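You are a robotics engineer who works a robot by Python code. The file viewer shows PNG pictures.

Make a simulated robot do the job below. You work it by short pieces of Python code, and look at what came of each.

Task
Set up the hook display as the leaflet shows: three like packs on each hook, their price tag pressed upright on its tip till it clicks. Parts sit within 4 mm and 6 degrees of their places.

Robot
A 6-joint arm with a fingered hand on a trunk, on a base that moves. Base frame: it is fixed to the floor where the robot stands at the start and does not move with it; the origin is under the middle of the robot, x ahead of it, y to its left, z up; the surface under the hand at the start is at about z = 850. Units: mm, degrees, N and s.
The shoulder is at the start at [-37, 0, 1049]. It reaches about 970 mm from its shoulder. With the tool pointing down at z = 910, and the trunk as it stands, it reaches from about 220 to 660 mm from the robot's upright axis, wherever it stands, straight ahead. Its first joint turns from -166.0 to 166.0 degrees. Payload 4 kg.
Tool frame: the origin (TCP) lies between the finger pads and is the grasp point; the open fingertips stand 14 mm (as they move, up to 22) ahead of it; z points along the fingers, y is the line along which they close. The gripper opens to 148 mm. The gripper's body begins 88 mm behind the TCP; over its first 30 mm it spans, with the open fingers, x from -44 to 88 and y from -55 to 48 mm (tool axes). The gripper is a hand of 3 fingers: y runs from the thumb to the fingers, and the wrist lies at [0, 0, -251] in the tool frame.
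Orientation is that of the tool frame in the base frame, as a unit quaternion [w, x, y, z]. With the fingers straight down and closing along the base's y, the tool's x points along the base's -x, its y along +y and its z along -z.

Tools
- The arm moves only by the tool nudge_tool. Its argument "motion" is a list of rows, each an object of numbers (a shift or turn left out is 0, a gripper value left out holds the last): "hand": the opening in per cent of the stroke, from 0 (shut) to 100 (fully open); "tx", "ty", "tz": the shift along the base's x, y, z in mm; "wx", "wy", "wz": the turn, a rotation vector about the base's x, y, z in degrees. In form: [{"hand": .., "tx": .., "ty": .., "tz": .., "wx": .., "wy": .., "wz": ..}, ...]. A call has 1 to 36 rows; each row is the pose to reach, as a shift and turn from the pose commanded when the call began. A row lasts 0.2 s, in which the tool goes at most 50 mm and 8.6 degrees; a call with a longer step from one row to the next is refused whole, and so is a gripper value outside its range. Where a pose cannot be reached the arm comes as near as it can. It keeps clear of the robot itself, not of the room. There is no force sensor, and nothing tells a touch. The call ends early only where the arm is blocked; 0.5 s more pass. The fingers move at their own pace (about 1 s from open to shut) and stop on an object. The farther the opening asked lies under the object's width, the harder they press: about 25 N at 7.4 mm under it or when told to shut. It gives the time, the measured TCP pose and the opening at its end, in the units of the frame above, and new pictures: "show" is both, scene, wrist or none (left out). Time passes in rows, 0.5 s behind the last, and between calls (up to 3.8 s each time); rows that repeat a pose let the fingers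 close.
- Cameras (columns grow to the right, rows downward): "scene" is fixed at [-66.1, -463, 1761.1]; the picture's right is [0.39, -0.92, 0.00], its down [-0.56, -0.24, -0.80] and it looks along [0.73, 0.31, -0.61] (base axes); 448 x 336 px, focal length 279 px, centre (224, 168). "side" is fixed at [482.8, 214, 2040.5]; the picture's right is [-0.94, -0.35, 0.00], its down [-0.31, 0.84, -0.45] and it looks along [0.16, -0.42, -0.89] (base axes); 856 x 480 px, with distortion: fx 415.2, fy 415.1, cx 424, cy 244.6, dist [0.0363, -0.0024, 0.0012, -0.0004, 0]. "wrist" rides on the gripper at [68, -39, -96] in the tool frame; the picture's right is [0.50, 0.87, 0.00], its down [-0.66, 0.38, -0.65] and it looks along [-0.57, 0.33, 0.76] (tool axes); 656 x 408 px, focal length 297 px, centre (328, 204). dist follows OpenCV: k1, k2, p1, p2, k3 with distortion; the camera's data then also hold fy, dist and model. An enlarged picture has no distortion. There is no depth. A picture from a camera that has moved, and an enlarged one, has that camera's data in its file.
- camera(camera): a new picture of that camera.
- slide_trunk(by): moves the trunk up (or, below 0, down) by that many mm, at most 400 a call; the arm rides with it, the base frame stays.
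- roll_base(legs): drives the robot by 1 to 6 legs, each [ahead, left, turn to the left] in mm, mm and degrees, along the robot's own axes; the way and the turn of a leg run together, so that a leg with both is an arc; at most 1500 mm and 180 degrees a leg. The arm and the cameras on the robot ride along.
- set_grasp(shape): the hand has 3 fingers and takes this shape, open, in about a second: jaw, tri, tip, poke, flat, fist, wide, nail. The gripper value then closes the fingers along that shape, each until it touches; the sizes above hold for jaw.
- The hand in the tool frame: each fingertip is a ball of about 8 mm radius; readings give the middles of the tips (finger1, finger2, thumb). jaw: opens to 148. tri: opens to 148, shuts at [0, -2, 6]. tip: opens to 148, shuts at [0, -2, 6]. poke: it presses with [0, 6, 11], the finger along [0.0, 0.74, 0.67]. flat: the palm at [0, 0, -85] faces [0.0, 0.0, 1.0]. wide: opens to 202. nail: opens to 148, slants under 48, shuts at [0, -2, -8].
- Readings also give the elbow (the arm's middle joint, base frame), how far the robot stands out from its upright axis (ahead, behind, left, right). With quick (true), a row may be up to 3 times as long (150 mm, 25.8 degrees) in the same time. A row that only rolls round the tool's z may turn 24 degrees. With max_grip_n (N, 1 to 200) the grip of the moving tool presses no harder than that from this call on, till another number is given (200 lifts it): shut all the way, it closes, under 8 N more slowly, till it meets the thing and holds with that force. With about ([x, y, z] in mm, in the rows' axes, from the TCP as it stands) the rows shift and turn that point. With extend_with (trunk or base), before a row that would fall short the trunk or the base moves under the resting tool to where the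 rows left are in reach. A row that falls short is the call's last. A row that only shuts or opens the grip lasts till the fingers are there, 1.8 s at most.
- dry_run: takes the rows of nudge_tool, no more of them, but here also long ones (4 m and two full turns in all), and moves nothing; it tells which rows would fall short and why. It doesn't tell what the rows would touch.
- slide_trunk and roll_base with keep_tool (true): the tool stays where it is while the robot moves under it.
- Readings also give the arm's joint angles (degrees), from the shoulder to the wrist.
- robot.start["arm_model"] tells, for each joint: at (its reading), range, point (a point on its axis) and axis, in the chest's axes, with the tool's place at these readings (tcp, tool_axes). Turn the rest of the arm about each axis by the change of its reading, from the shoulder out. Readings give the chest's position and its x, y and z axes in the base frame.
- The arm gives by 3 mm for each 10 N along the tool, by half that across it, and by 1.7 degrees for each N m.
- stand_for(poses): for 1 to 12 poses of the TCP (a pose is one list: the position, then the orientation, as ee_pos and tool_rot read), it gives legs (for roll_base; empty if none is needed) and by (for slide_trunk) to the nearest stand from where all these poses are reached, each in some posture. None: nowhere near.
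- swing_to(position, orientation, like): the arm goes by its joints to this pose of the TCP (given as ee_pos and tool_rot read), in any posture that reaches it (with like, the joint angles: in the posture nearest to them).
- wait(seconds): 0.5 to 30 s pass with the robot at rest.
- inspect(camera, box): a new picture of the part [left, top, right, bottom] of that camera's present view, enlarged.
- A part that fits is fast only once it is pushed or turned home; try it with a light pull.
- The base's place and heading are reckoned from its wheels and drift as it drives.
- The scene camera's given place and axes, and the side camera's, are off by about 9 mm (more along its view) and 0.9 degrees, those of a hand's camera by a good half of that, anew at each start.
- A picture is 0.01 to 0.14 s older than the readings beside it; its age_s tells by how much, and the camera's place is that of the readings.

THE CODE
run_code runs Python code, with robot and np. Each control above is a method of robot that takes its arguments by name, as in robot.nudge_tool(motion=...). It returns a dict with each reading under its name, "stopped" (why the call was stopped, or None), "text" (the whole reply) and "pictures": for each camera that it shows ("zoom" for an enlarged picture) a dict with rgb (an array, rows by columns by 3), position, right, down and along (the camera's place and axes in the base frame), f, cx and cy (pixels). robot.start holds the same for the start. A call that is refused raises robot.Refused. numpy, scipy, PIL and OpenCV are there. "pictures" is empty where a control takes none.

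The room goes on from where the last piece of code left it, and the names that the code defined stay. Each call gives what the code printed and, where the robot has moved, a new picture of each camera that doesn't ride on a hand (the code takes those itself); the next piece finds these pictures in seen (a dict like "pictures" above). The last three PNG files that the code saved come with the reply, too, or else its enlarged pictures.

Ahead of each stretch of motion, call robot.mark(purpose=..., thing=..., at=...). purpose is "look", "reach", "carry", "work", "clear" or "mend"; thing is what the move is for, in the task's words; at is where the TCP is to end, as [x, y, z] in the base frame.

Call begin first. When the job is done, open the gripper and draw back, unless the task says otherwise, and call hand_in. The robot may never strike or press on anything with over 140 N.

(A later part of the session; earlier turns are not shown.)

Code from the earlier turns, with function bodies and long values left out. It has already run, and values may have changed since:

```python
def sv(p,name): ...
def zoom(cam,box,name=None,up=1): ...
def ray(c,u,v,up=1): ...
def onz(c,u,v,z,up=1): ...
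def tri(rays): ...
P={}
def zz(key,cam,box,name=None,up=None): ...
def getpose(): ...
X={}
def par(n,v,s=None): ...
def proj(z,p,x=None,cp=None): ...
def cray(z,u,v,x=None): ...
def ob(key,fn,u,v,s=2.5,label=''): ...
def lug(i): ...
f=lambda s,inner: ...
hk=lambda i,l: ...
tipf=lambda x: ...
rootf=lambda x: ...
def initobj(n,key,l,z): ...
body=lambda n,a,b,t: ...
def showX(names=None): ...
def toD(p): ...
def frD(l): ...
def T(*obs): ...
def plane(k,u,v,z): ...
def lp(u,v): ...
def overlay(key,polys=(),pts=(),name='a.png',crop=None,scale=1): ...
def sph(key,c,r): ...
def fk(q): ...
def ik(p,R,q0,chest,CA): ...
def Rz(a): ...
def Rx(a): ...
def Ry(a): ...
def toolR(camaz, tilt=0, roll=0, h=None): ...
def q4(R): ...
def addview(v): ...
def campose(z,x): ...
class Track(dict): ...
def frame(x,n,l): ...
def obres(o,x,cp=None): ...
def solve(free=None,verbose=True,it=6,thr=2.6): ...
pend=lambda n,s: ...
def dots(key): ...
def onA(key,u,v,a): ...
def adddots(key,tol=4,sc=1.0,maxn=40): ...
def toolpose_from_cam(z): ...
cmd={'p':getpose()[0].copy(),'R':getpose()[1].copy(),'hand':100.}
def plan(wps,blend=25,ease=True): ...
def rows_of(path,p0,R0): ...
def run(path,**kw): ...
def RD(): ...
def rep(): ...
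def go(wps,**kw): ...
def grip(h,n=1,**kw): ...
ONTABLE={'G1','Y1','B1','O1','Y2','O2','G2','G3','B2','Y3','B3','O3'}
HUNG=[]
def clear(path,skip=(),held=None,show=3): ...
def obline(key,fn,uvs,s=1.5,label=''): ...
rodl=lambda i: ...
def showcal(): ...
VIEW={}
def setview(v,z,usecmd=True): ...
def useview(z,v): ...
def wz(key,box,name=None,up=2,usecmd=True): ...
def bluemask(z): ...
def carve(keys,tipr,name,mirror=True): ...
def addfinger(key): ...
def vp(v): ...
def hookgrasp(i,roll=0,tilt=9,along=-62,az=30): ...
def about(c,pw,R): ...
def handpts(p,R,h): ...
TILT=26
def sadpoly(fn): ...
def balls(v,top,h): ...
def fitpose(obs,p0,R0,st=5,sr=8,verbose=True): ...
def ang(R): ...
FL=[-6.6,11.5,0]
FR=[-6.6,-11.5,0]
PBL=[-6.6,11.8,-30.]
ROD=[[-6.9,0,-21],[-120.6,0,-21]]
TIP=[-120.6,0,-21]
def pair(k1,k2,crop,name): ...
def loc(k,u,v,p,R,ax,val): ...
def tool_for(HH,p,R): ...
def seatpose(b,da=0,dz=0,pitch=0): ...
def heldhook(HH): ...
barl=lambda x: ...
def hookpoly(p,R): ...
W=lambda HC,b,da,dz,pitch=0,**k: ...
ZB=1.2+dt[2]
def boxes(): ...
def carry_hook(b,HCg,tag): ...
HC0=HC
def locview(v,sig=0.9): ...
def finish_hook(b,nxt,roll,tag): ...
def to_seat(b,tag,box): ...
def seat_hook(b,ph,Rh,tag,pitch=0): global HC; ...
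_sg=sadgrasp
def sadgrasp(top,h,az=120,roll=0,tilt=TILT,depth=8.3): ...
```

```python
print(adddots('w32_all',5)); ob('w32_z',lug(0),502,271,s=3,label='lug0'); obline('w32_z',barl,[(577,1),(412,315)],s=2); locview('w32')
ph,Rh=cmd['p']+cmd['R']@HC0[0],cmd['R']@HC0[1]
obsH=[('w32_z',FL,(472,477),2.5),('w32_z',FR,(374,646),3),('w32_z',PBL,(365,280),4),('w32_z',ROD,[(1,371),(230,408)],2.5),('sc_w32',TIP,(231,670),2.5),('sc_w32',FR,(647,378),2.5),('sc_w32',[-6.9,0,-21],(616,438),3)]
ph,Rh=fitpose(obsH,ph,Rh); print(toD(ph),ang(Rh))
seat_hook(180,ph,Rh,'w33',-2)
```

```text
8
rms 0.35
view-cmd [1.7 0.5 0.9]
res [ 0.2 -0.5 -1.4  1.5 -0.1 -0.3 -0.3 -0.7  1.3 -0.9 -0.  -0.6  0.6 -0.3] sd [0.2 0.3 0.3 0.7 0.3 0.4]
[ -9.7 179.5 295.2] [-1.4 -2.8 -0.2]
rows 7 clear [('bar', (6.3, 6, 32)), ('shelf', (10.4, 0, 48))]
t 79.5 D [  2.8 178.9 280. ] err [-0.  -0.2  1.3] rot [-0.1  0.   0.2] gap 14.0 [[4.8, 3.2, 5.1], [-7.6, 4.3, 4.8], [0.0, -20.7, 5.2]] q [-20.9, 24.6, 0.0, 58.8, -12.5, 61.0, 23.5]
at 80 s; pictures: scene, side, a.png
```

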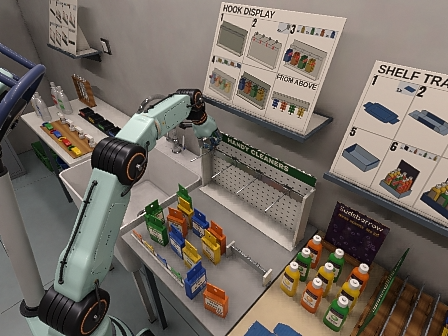

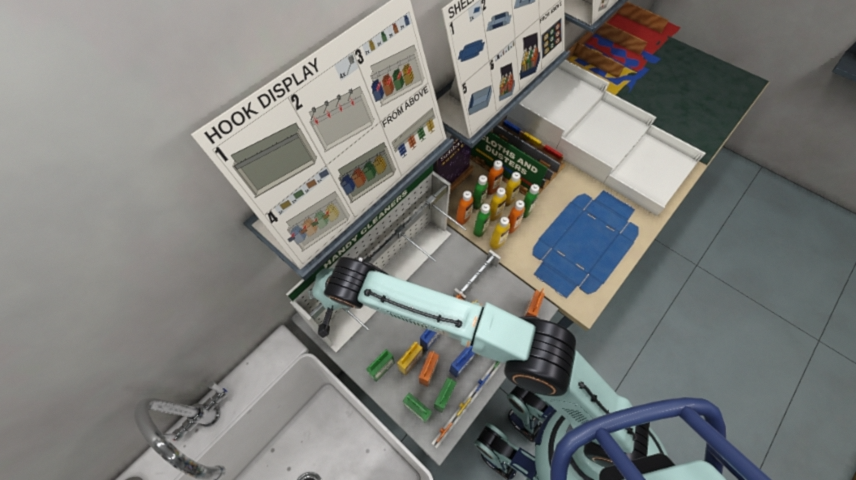

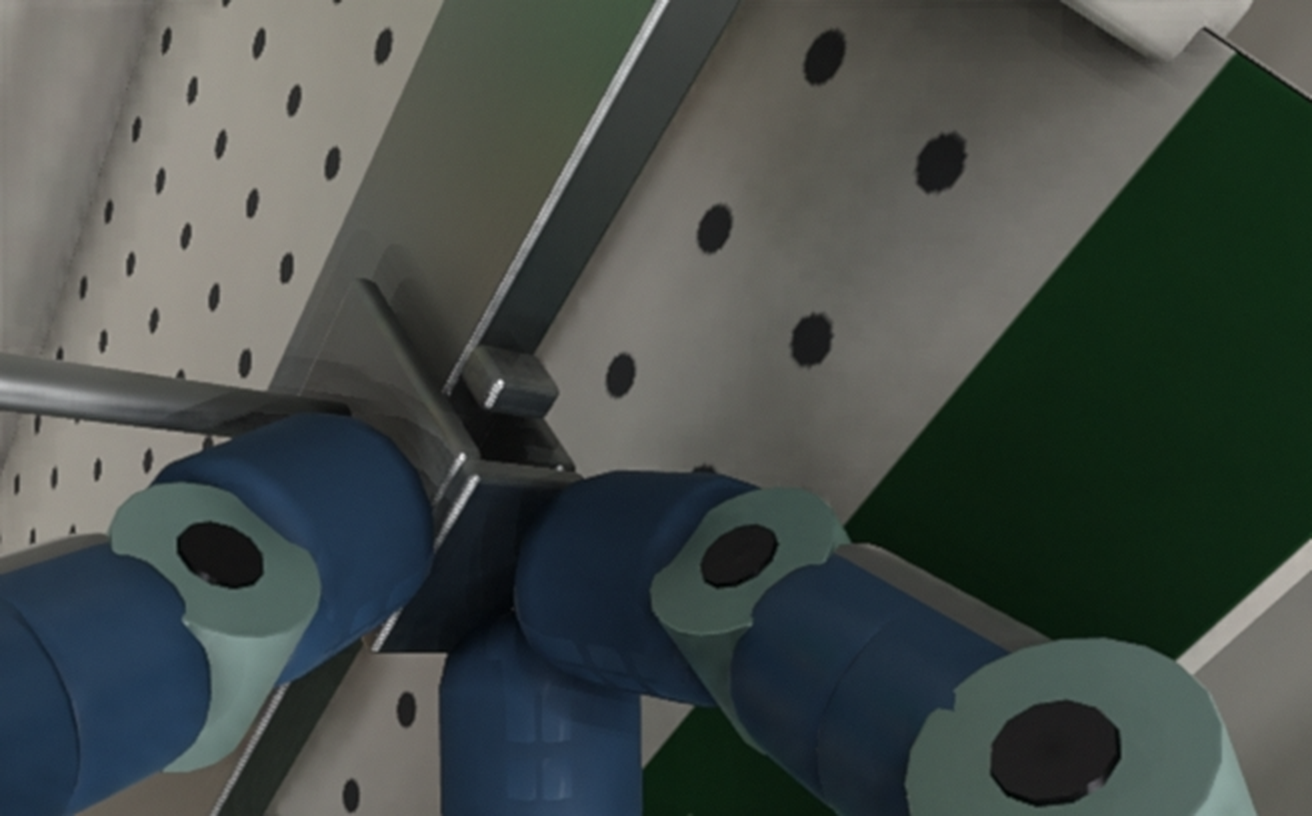

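```python
finish_hook(180,None,0,'')
PROLL=15; GP=np.array([0,-18.7,6.7])
def packgrasp(n,flip=False):
    h=X[n+'_h']+(180 if flip else 0); R=toolR(120,0,PROLL,h)
    c=frame(X,n,[0,0,X['hole_z']])+Rz(h)@GP
    return c-R@[0,-3.5,ZB],R
def reach_pack(n,flip=False,first=None):
    pg,Rg=packgrasp(n,flip); p_=cmd['p']; g=toD(pg); s=toD(p_)
    robot.mark(purpose='reach',thing={'G':'green','B':'blue','O':'orange','Y':'yellow'}[n[0]]+' pack',at=list(map(float,pg)))
    wps=list(first)+[dict(p=pg-Rg[:,2]*35,R=Rg,hand=17),dict(p=pg,v=12)]
    path=plan(wps,blend=35); m=clear(path,skip=(n+'h',),show=4)
    if m<0: raise RuntimeError('clearance')
    run(path)
p_=cmd['p']
reach_pack('G1',first=[dict(p=p_+RD()@[-3,0,20],v=12,blend=6),dict(p=p_+RD()@[-60,0,30],v=30),dict(p=frD([-165,175,285]),R=toolR(120,5,10))])
wz('w34_all',[0,0,656,408],'a.png'); zz('sc_34','scene',[186,135,316,225],'b.png'); zz('sd_34','side',[300,180,480,345],'c.png',up=1.8)
```

```text
t 80.5 D [  3.4 178.8 270.2] err [ 0.8 -0.3  1.2] rot [ 0.1 -0.1  0.2] gap 14.0 [[6.5, 3.4, 5.3], [-7.6, 4.3, 4.8], [0.4, -19.6, 6.0]] q [-20.7, 25.1, 0.0, 59.2, -12.1, 60.7, 23.3]
t 81.4 D [  4.1 177.2 270.6] err [ 1.4 -1.8  1.6] rot [ 0.1 -0.2  0.1] gap 34.1 [[21.2, 12.0, 6.0], [-21.3, 12.8, 5.2], [0.1, -24.9, 6.2]] q [-20.6, 25.1, 0.0, 59.2, -12.1, 60.7, 23.3]
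rows 14 clear [('rod', (-4.1, 13, 48)), ('bar', (9.1, 0, 32)), ('Y1h', (14.5, 13, 38)), ('shelf', (14.5, 1, 49))]
Traceback (most recent call last):
  File "code64", line 15, in <module>
    reach_pack('G1',first=[dict(p=p_+RD()@[-3,0,20],v=12,blend=6),dict(p=p_+RD()@[-60,0,30],v=30),dict(p=frD([-165,175,285]),R=toolR(120,5,10))])
    ~~~~~~~~~~^^^^^^^^^^^^^^^^^^^^^^^^^^^^^^^^^^^^^^^^^^^^^^^^^^^^^^^^^^^^^^^^^^^^^^^^^^^^^^^^^^^^^^^^^^^^^^^^^^^^^^^^^^^^^^^^^^^^^^^^^^^^^^^^^^^
  File "code64", line 12, in reach_pack
    if m<0: raise RuntimeError('clearance')
            ^^^^^^^^^^^^^^^^^^^^^^^^^^^^^^^
RuntimeError: clearance
at 81 s; pictures: scene, side
```

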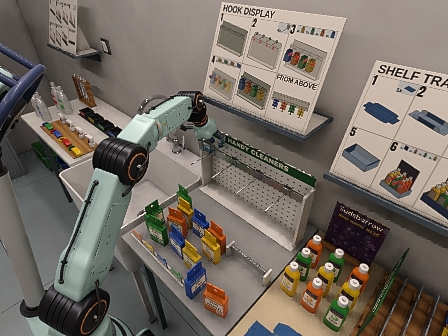

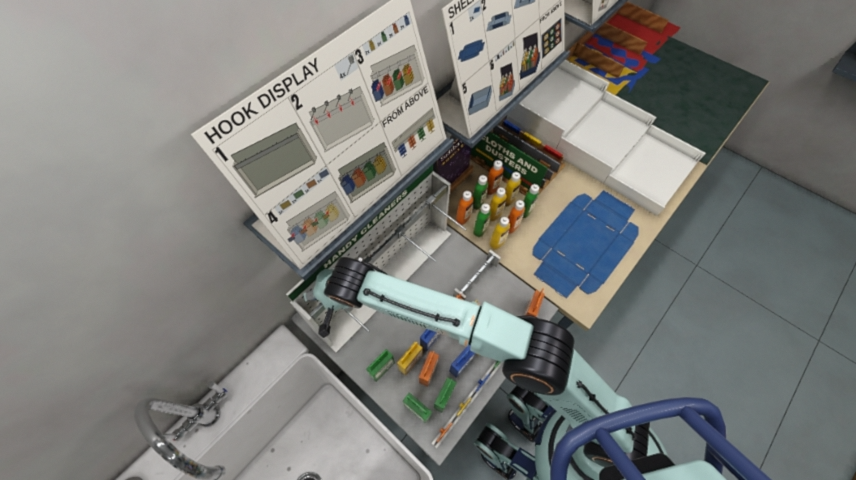

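```python
def packgrasp(n,flip=False,tilt=0):
    h=X[n+'_h']+(180 if flip else 0); R=toolR(120,tilt,PROLL,h)
    c=frame(X,n,[0,0,X['hole_z']])+Rz(h)@(GP-[0,0,tilt*0.05])
    return c-R@[0,-3.5,ZB],R
NAME={'G':'green','B':'blue','O':'orange','Y':'yellow'}
def reach_pack(n,flip=False,first=None,tilt=0):
    pg,Rg=packgrasp(n,flip,tilt); p_=cmd['p']
    wps=list(first)+[dict(p=pg+[0,0,30],R=Rg,hand=17),dict(p=pg,v=12)]
    path=plan(wps,blend=35); m=clear(path,skip=(n+'h',),show=4)
    if m<1: raise RuntimeError('clearance')
    robot.mark(purpose='reach',thing=NAME[n[0]]+' pack',at=list(map(float,pg)))
    run(path)
p_=cmd['p']
reach_pack('G1',tilt=9,first=[dict(p=p_+RD()@[-3,0,20],v=12,blend=6),dict(p=p_+RD()@[-60,0,30],v=30),dict(p=frD([-180,178,285]),R=toolR(120,12,12))])
wz('w34_all',[0,0,656,408],'a.png'); zz('sc_34','scene',[186,135,316,225],'b.png'); zz('sd_34','side',[300,180,480,345],'c.png',up=1.8)
```

```text
rows 13 clear [('bar', (9.2, 0, 32)), ('Y1h', (9.7, 12, 39)), ('rod', (11.1, 0, 32)), ('shelf', (14.4, 1, 48))]
t 84.5 D [-157.2  181.   128.5] err [-0.9  0.9 -0.5] rot [0.  0.1 0.1] gap 24.7 [[17.6, 9.9, 6.3], [-19.0, 9.4, 6.7], [-0.3, -20.8, 5.8]] q [-17.4, 13.2, 0.0, 99.9, 11.7, 44.4, 10.6]
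at 84 s; pictures: scene, side, a.png, b.png, c.png
```

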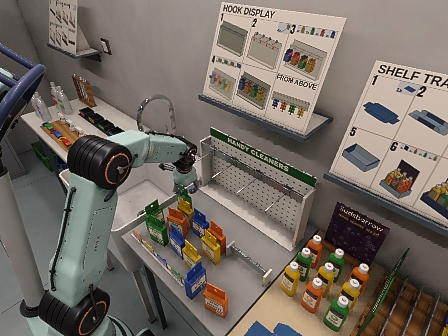

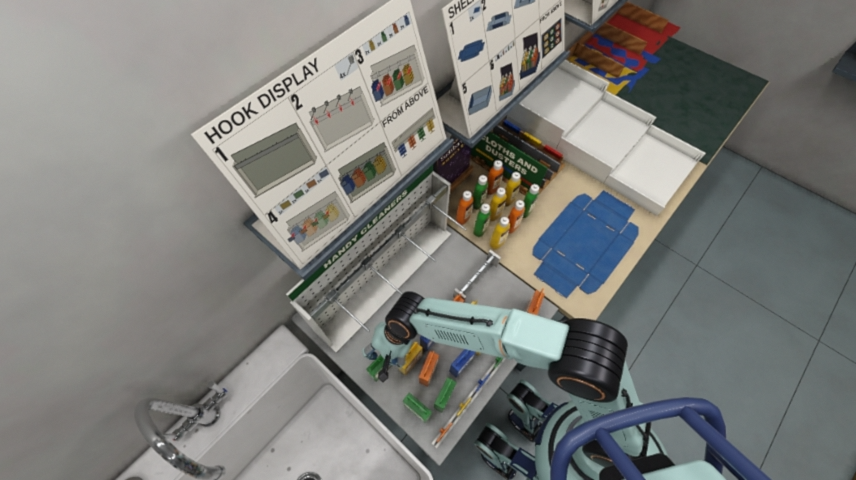

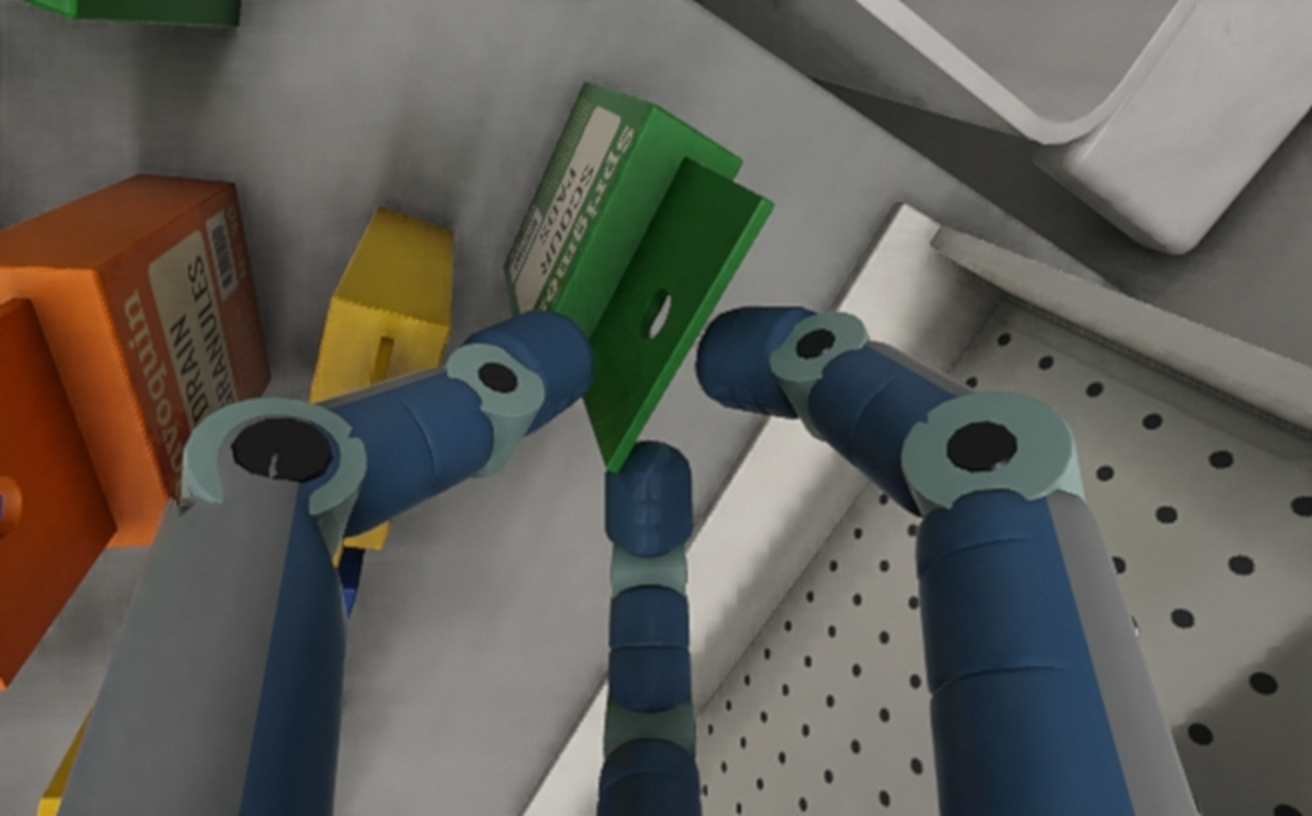

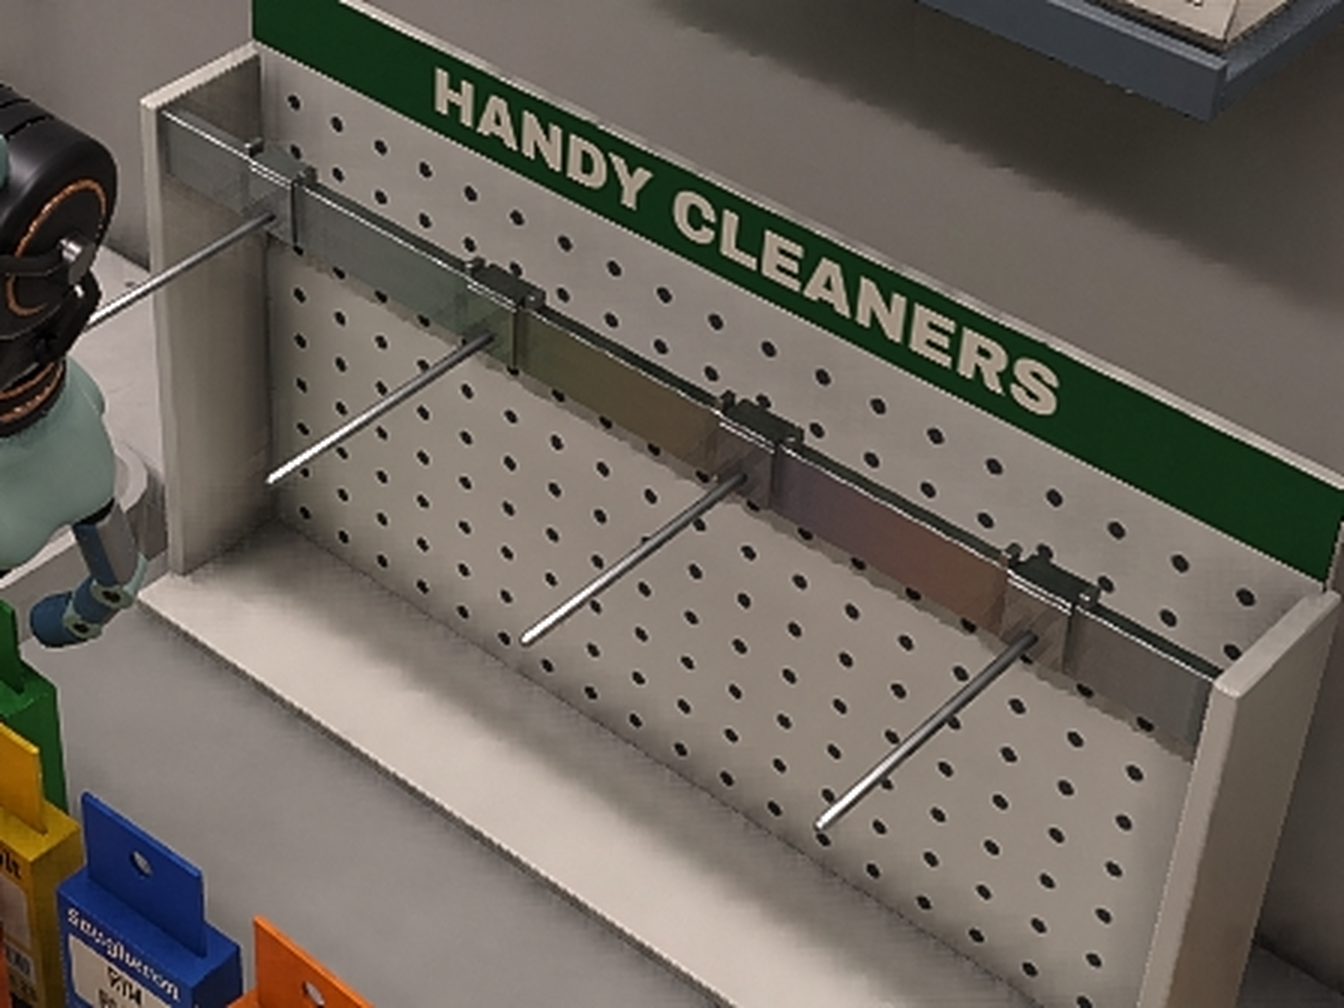

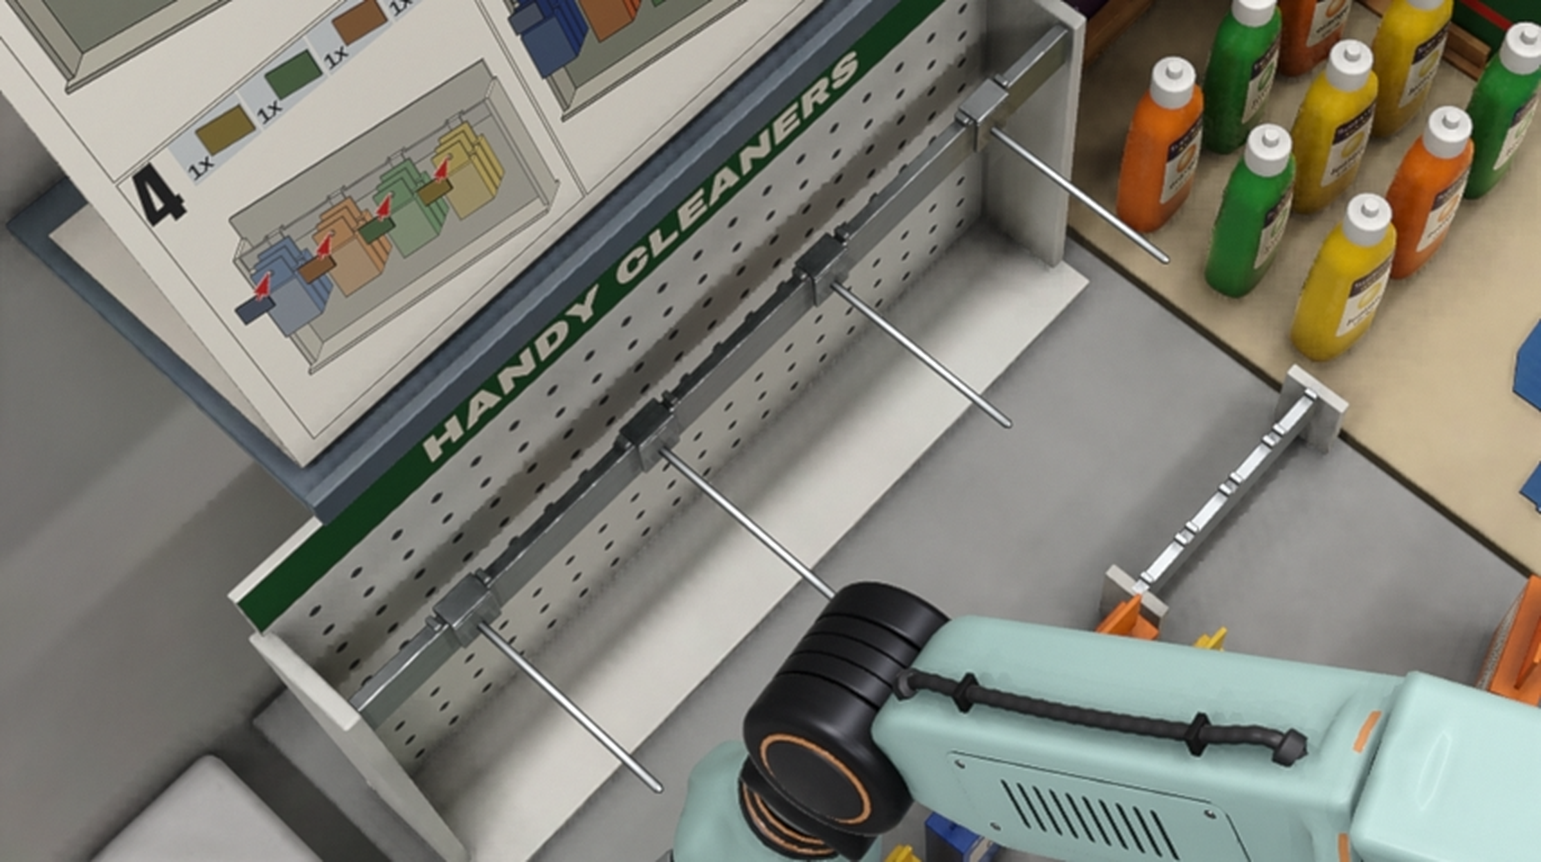

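```python
par('ht',1.7,0.5)
pkpt=lambda n,fn:(lambda x:frame(x,n,fn(x)))
hdr=lambda a,b,top=1:(lambda x:[a*x['ht'],b*x['pk_w'],x['pk_h'] if top else x['pb_h']])
for fn,uv in [(hdr(-1,1),(761,198)),(hdr(1,1),(774,204)),(hdr(-1,-1),(607,469)),(hdr(1,-1),(619,472)),(hdr(-1,1,0),(686,158)),(lambda x:[-x['ht'],0,x['hole_z']],(656,315))]: ob('w34_all',pkpt('G1',fn),*uv,s=1.5,label='G1')
for a,b,t,uv in [(-1,1,1,(653,106)),(1,1,1,(742,160)),(-1,1,0,(586,83)),(-1,-1,0,(505,268))]: ob('w34_all',body('G1',a,b,t),*uv,s=1.5,label='bG1')
for n,a,b,t,uv in [('O2',1,1,0,(235,183)),('O2',-1,1,0,(141,175)),('O2',1,1,1,(98,270)),('O2',1,-1,0,(271,378)),('Y1',-1,1,0,(380,208)),('Y1',1,1,0,(454,230)),('Y1',-1,1,1,(333,297)),('Y1',1,1,1,(449,326))]: ob('w34_all',body(n,a,b,t),*uv,s=2,label='b'+n)
print(adddots('w34_all',5))
FROZEN={f'wrist_t{i}' for i in range(3)}
solve([n for n in X if n not in FROZEN]); showcal(); showX(['ht','pk_h','pk_w','hole_z','pb_w','pb_d','pb_h','barz'])
print(RD().T@(packgrasp('G1',tilt=9)[0]-vp('w34')[0]), X['G1_h']-X['D_h'])
for o in [[('sc_34',527,639),('sd_34',1008,423)],[('sc_34',822,824),('sd_34',1164,258)]]: p,e=T(*o); print(toD(p),e)
print(onA('sc_34',272,478,-120.6),onA('sd_34',657,786,-120.6))
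pv,Rv=vp('w34'); Rp=Rz(X['G1_h']); pp=frame(X,'G1',[0,0,X['hole_z']])
print([loc('w34_all',*uv,pp,Rp,0,-X['ht']) for uv in [(667,289),(645,340),(672,300),(642,322)]])
```

```text
24
rms 0.54
  sd_packs O3 2 max px 11.4
  sc_packs bodyG3 2 max px 7.3
  sd_tag Tg 2 max px 7.0
  w2_all linerod0 1 max px 5.7
  w34_all G1 2 max px 4.5
wrist_t0=2.28(0.3), wrist_r0=0.31(0.1), wrist_t1=-3.92(1.1), wrist_r1=0.01(0.1), wrist_t2=1.39(1.0), wrist_r2=0.73(0.1), zt=854.04(0.4), D_x=748.68(0.3), D_y=-200.63(0.3), D_h=-20.31(0.1), K_x=507.73(0.3), K_y=-303.36(0.4), K_h=-20.21(0.1), bo_x=-1.15(0.8), bo_y=0.37(1.0), bo_h=0.10(0.1), lugz=265.17(0.4), sd_z=61.97(0.4), root_z=41.02(0.4), tip_z=38.65(0.4), tip_a=-120.54(0.2)
ht=1.38(0.1), pk_h=133.30(0.4), pk_w=29.19(0.1), hole_z=119.20(0.5), pb_w=35.32(0.1), pb_d=12.44(0.1), pb_h=88.81(0.4), barz=259.82(0.5)
[ 0.8 -1.6 -0.3] -2.461763457540517
[-121.6  -60.   239.6] [0.1, 0.1]
[-120.8 -181.2  238.9] [0.3, 0.3]
[-120.6   62.   238.8] [-120.6  178.2  239.9]
[array([-1.4,  5.5, -2.1]), array([-1.4, -5.6,  0.5]), array([-1.4,  4.8,  2.5]), array([-1.4, -3.8, -5.3])]
at 84 s; pictures: none, as the robot has not moved
```

```python
TIPS={180:np.array([-120.7,178.5,239.4]),60:np.array([-120.7,61.8,239.0]),-60:np.array([-121,-60.0,239.4]),-180:np.array([-120.8,-181.0,239.0])}
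SEAT={'B':180,'O':60,'G':-60,'Y':-180}
Rn=toolR(120,0,PROLL,0); PH0=(np.array([0,-3.5,ZB])-Rn.T@GP,Rn.T)   # pack (hole) in the tool frame, nominal
def heldpack(PH):
    l=[[a*8.5,b*31,z] for a in (1,-1) for b in (1,0,-1) for z in (-34,-75,-115)]+[[0,b*26,z] for b in (1,-1) for z in (10,-15)]
    return PH[0]+np.array(l,float)@PH[1].T,np.full(len(l),4.)
def packpose(PH,l,pitch=0,yaw=0): return dict(zip(('p','R'),tool_for(PH,frD(l),RD()@Rz(yaw)@Ry(pitch))))
def carry_pack(n,back=8,a0=-138):
    b=SEAT[n[0]]; tp=TIPS[b]; ONTABLE.discard(n); p_=cmd['p']; g=toD(p_)
    w=packpose(PH0,[a0,tp[1],tp[2]]); top=283
    wps=[dict(p=p_+[0,0,12],v=10,blend=5),dict(p=frD([g[0]-back,g[1],top+8]),v=44,blend=22),dict(p=frD([min(a0-18,(g[0]+a0)/2),toD(w['p'])[1]*0.85+0.15*g[1],top]),R=w['R'],v=44,blend=40),dict(p=w['p']+RD()@[-8,0,16],v=30,blend=8),dict(p=w['p'],v=14)]
    path=plan(wps); m=clear(path[2:],held=heldpack(PH0),show=4)
    if m<1: ONTABLE.add(n); raise RuntimeError('clearance')
    robot.mark(purpose='carry',thing=NAME[n[0]]+' pack',at=list(map(float,packpose(PH0,[-30-30.2*sum(1 for h in HUNG if h[0][0]==n[0]),tp[1],tp[2]])['p'])))
    return path
WZ=[235,60,435,260]
def scbox(b,a=-125):
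    u,v=proj({**P['sc_34'],'f':278.9,'cx':224,'cy':168,'up':1},frD([a,b,215])); return [u-35,v-30,u+40,v+26]
def shots(tag,b):
    wz(tag+'_z',WZ,'a.png'); wz(tag+'_all',[0,0,656,408]); zz('sc_'+tag,'scene',scbox(b),'b.png')
run([(cmd['p']+RD()@[0.6,-1.5,-0.3],cmd['R'],17.)])
grip(0,max_grip_n=8)
wz('w35_z',WZ,'c.png')
run(carry_pack('G1',back=10))
shots('w36',-60)
```

```text
t 85.0 D [-156.3  179.1  129.5] err [-0.8  0.4  0.9] rot [-0.1 -0.   0.1] gap 24.7 [[17.6, 9.9, 6.3], [-19.0, 9.4, 6.7], [-0.3, -20.8, 5.8]] q [-17.1, 13.2, 0.0, 99.9, 11.9, 44.4, 10.2]
t 86.3 D [-156.2  179.3  129.4] err [-0.8  0.5  0.8] rot [-0.2  0.1  0.1] gap 3.1 [[6.8, 4.9, 7.4], [-9.1, 6.1, 6.1], [0.0, -12.1, 6.0]] q [-17.1, 13.2, 0.0, 99.9, 11.8, 44.5, 10.2]
rows 12 clear [('rod', (3.6, 11, 0)), ('Y1', (34.8, 0, 69)), ('Y1h', (37.4, 0, 68)), ('O1h', (38.8, 8, 67))]
t 89.5 D [-134.   -78.3  249.7] err [0.5 1.1 1. ] rot [-0.1  0.1  0. ] gap 2.3 [[5.8, 4.8, 5.1], [-6.0, 4.8, 4.2], [-0.5, -9.6, 6.3]] q [14.9, 16.8, 0.0, 72.7, 17.1, 84.6, -17.0]
at 90 s; pictures: scene, side, c.png, a.png, b.png
```

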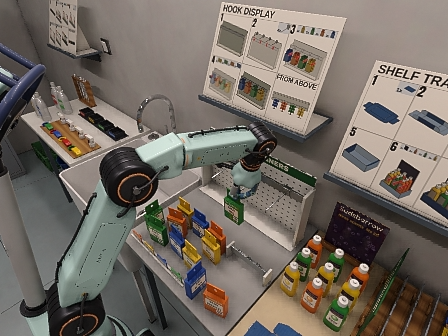

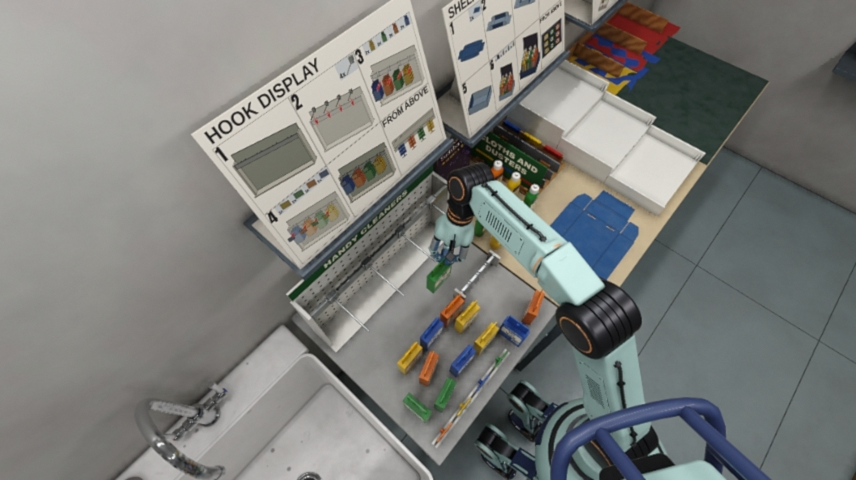

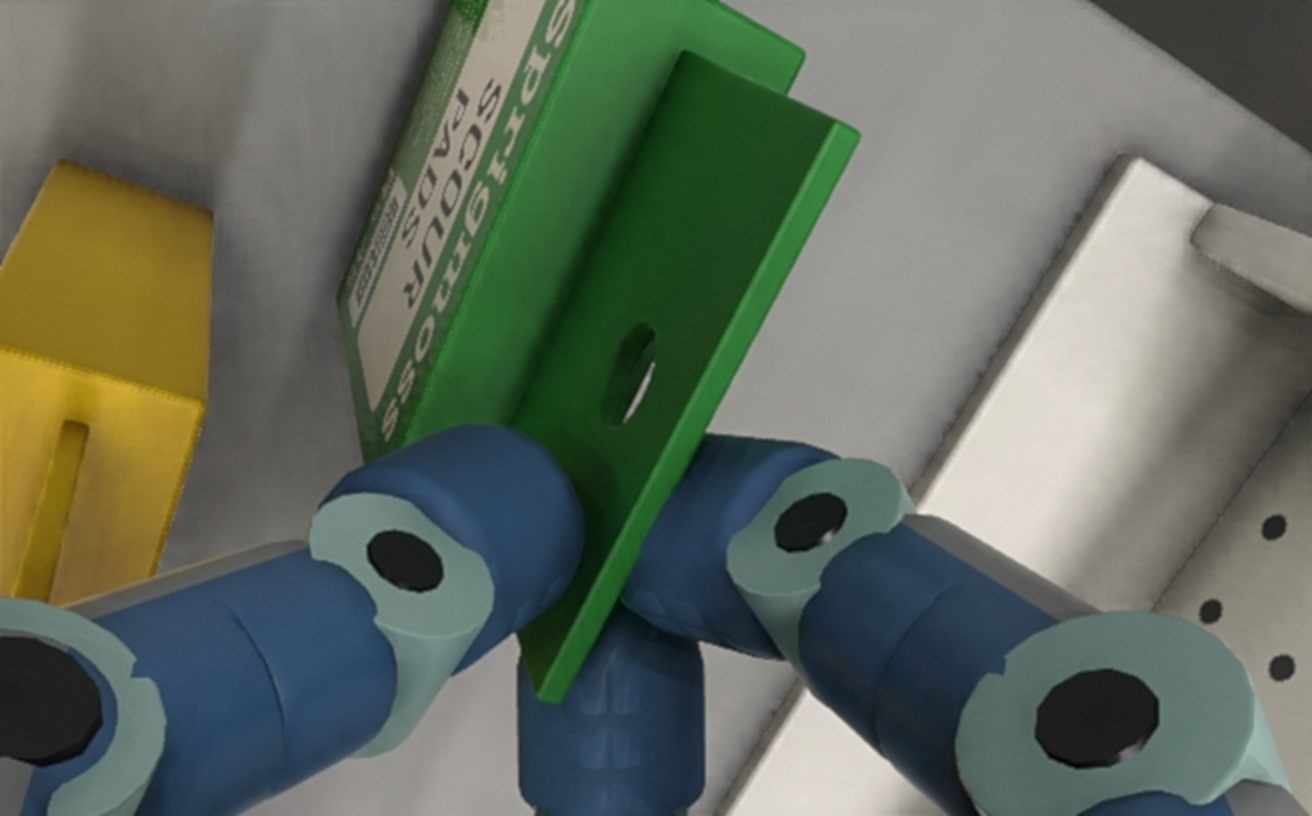

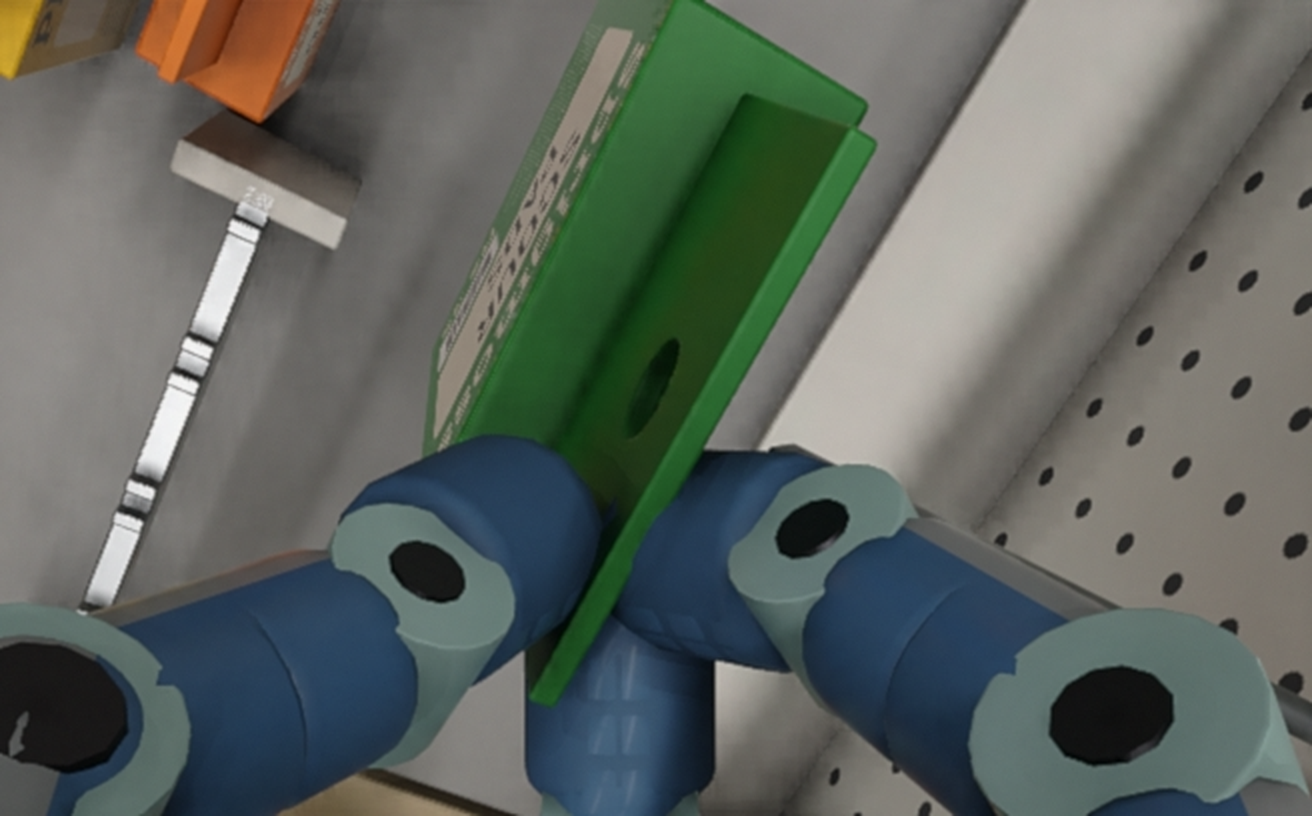

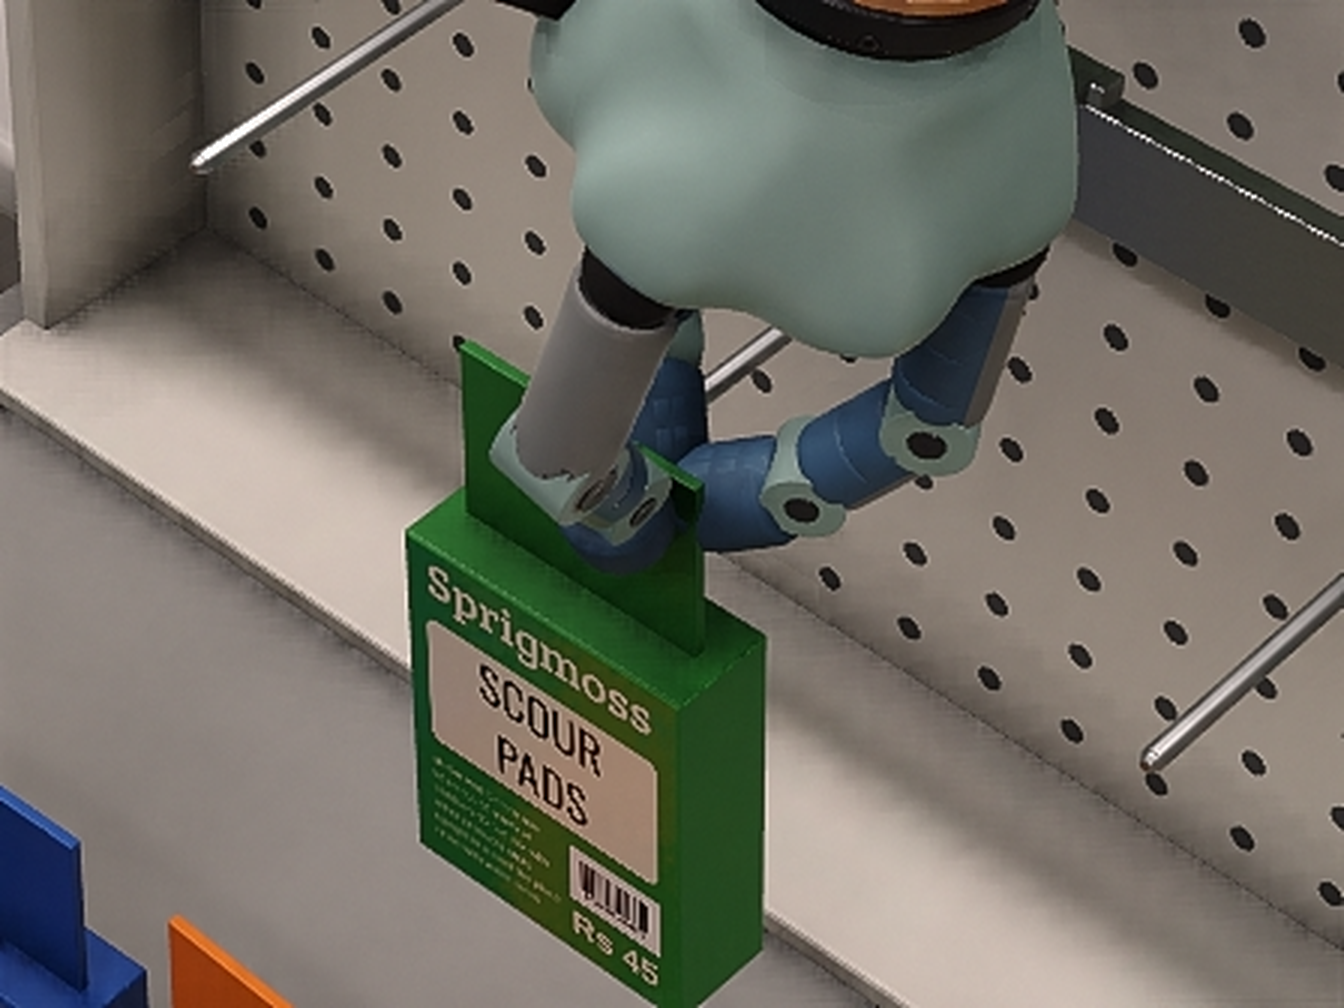

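```python
HT,HW,HZ,BW,BD,BT,BB=1.45,29.2,14.1,35.3,12.45,-30.4,-119.2
F_={'hlf':[-HT,HW,HZ],'hlb':[HT,HW,HZ],'hrf':[-HT,-HW,HZ],'hrb':[HT,-HW,HZ],'base':[-HT,HW,BT],'hole':[-HT,0,0],'tlf':[-BD,BW,BT],'tlb':[BD,BW,BT],'trf':[-BD,-BW,BT],'trb':[BD,-BW,BT],'blf':[-BD,BW,BB],'brf':[-BD,-BW,BB],'brb':[BD,-BW,BB],'blb':[BD,BW,BB]}
def fitpack(tag,wo,so,PH=None):
    n=adddots(tag+'_all',5); 
    if n>=5: locview(tag)
    pv,Rv=vp(tag); PH=PH or PH0
    obs=[(tag+'_z',F_[k],uv,2.5) for k,uv in wo.items()]+[('sc_'+tag,F_[k],uv,2.5) for k,uv in so.items()]
    p,R=fitpose(obs,pv+Rv@PH[0],Rv@PH[1]); print('dots',n,'hole',toD(p),'ang',ang(R))
    for t,az in zip(VIEW[tag]['tips'],(30,150,270)):
        c=t+2*np.array([np.cos(np.radians(az)),np.sin(np.radians(az)),0])+[0,0,ZB-6]; print(R.T@(pv+Rv@c-p),end=' ')
    print(); return p,R
pp,Rp=fitpack('w36',dict(hlf=(849,127),hlb=(876,144),hrf=(531,697),hrb=(553,708),base=(743,95),tlb=(868,103),hole=(653,388)),dict(hlf=(461,345),hrf=(695,492),tlf=(407,530),trf=(681,710),trb=(766,636),blf=(421,843),brb=(763,948)))
print(onA('sc_w36',1153,759,-120.8),onA('sc_w36',199,162,-120.7))
```

```text
rms 0.17
view-cmd [-0.8  1.1  0.9]
res [-0.7  0.9  0.   1.1 -0.6 -1.8  1.2 -2.  -1.7 -0.4 -0.7  0.6  0.   1.3
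  0.6  0.4 -0.6 -1.9  0.3 -0.1 -0.7 -1.9 -0.1 -0.7  0.7 -1.  -0.5 -0.3] sd [0.1 0.1 0.2 0.2 0.2 0.2]
dots 30 hole [-137.4  -58.5  241.7] ang [-1.  -1.7 -0. ]
[  8.2 -12.2   7.7] [  8.1 -27.1   4.4] [ -9.3 -19.6   4.9] 
[-120.8 -180.8  238.1] [-120.7   62.5  237.6]
at 90 s; pictures: none, as the robot has not moved
```

```python
TIPS={180:np.array([-120.7,178.5,239.0]),60:np.array([-120.7,62.0,238.4]),-60:np.array([-121,-60.0,238.9]),-180:np.array([-120.8,-181.0,238.6])}
ROOTS={b:np.array([-7,b+(TIPS[b][1]-b)*0.5,241.6]) for b in TIPS}
def rodpt(b,a):
    t=(a-TIPS[b][0])/(ROOTS[b][0]-TIPS[b][0]); return TIPS[b]+t*(ROOTS[b]-TIPS[b])
def setPC(p,R):
    global PC,PP0
    PC=(cmd['R'].T@(p-cmd['p']),cmd['R'].T@R); PP0=ang(R)[1]
setPC(pp,Rp); b=-60
pw=lambda a,tilt=0,dz=0,**k: dict(packpose(PC,rodpt(b,a)+[0,0,dz],PP0-tilt),**k)
path=plan([pw(-129,v=8),pw(-112,v=5)],blend=3,ease=False); clear(path,held=heldpack(PC)); run(path)
wz('w37_z',WZ,'a.png')
```

```text
rows 5 clear [('rod', (1.7, 1, 0)), ('shelf', (28.5, 4, 51)), ('leaf', (49.0, 4, 51))]
t 91.0 D [-109.4  -81.6  246.2] err [-0.4 -0.7  0.4] rot [-0.   0.1 -0. ] gap 2.3 [[5.8, 4.8, 5.1], [-6.0, 4.8, 4.2], [-0.5, -9.6, 6.3]] q [14.9, 21.7, 0.0, 65.5, 18.1, 87.3, -16.4]
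at 91 s; pictures: scene, side, a.png
```

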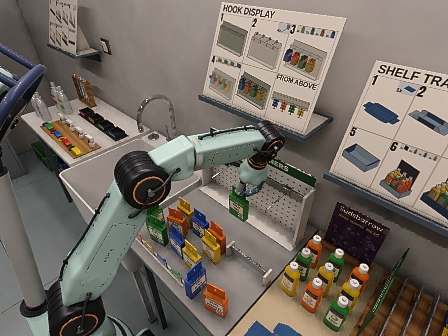

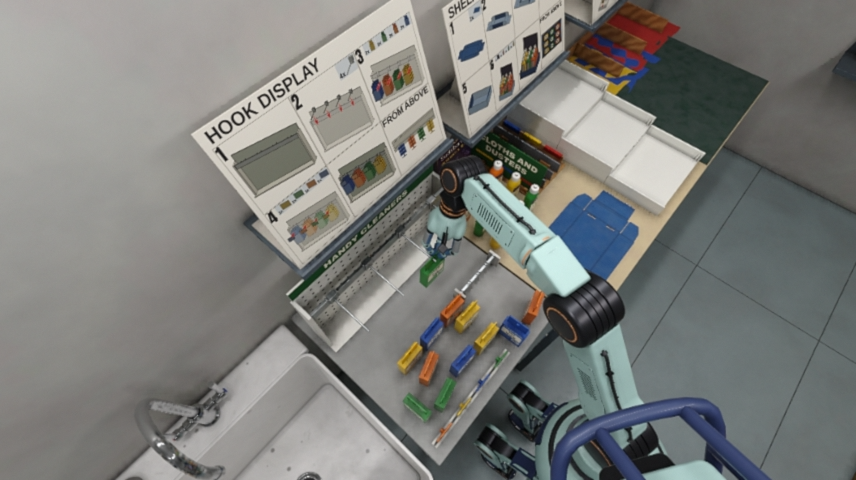

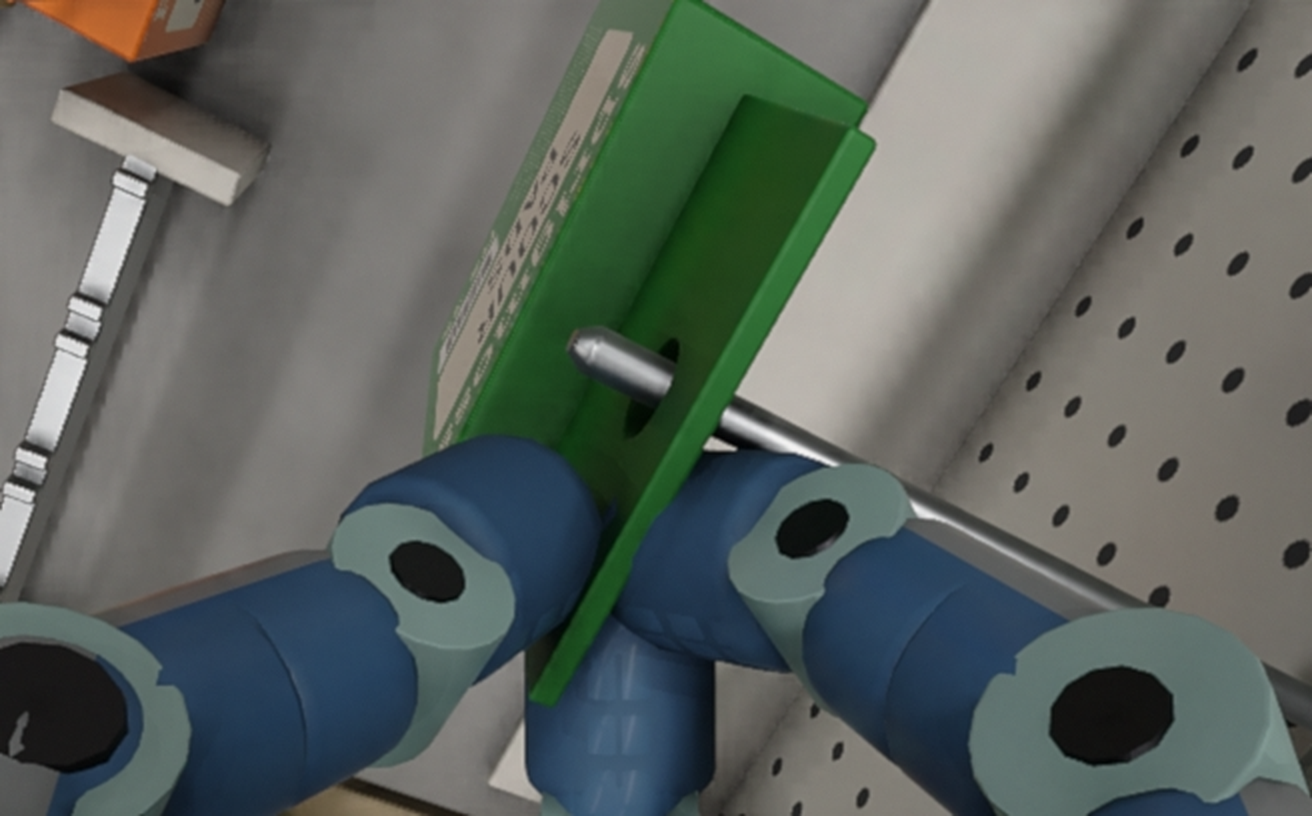

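```python
for t in (9,11,13):
    w=pw(-29.7,t,-1); clear([(w['p'],w['R'],5)],show=3)
path=plan([pw(-85,1,v=18),pw(-40,10,v=14),pw(-29.7,12,-1,v=6)],blend=0,ease=False); m=clear(path,held=heldpack(PC),show=4)
run(path)
wz('w38_z',WZ,'a.png'); wz('w38_all',[0,0,656,408]); zz('sc_w38','scene',scbox(-60,-40),'b.png')
```

```text
rows 1 clear [('shelf', (-15.0, 0, 51)), ('rod', (2.6, 0, 0)), ('bar', (3.7, 0, 22))]
rows 1 clear [('shelf', (-6.5, 0, 51)), ('rod', (2.7, 0, 0)), ('bar', (4.5, 0, 22))]
rows 1 clear [('shelf', (2.0, 0, 51)), ('rod', (2.9, 0, 0)), ('bar', (5.4, 0, 22))]
rows 7 clear [('shelf', (-2.3, 6, 51)), ('rod', (2.1, 0, 0)), ('bar', (5.6, 6, 22)), ('leaf', (18.3, 6, 51))]
t 92.7 D [-27.4 -80.1 248.1] err [0.8 0.9 0.9] rot [-0.1 -0.1 -0.1] gap 2.3 [[5.8, 4.8, 5.1], [-6.0, 4.8, 4.2], [-0.5, -9.6, 6.3]] q [13.9, 27.9, 0.0, 55.5, 21.2, 79.4, -17.8]
at 93 s; pictures: scene, side, a.png, b.png
```

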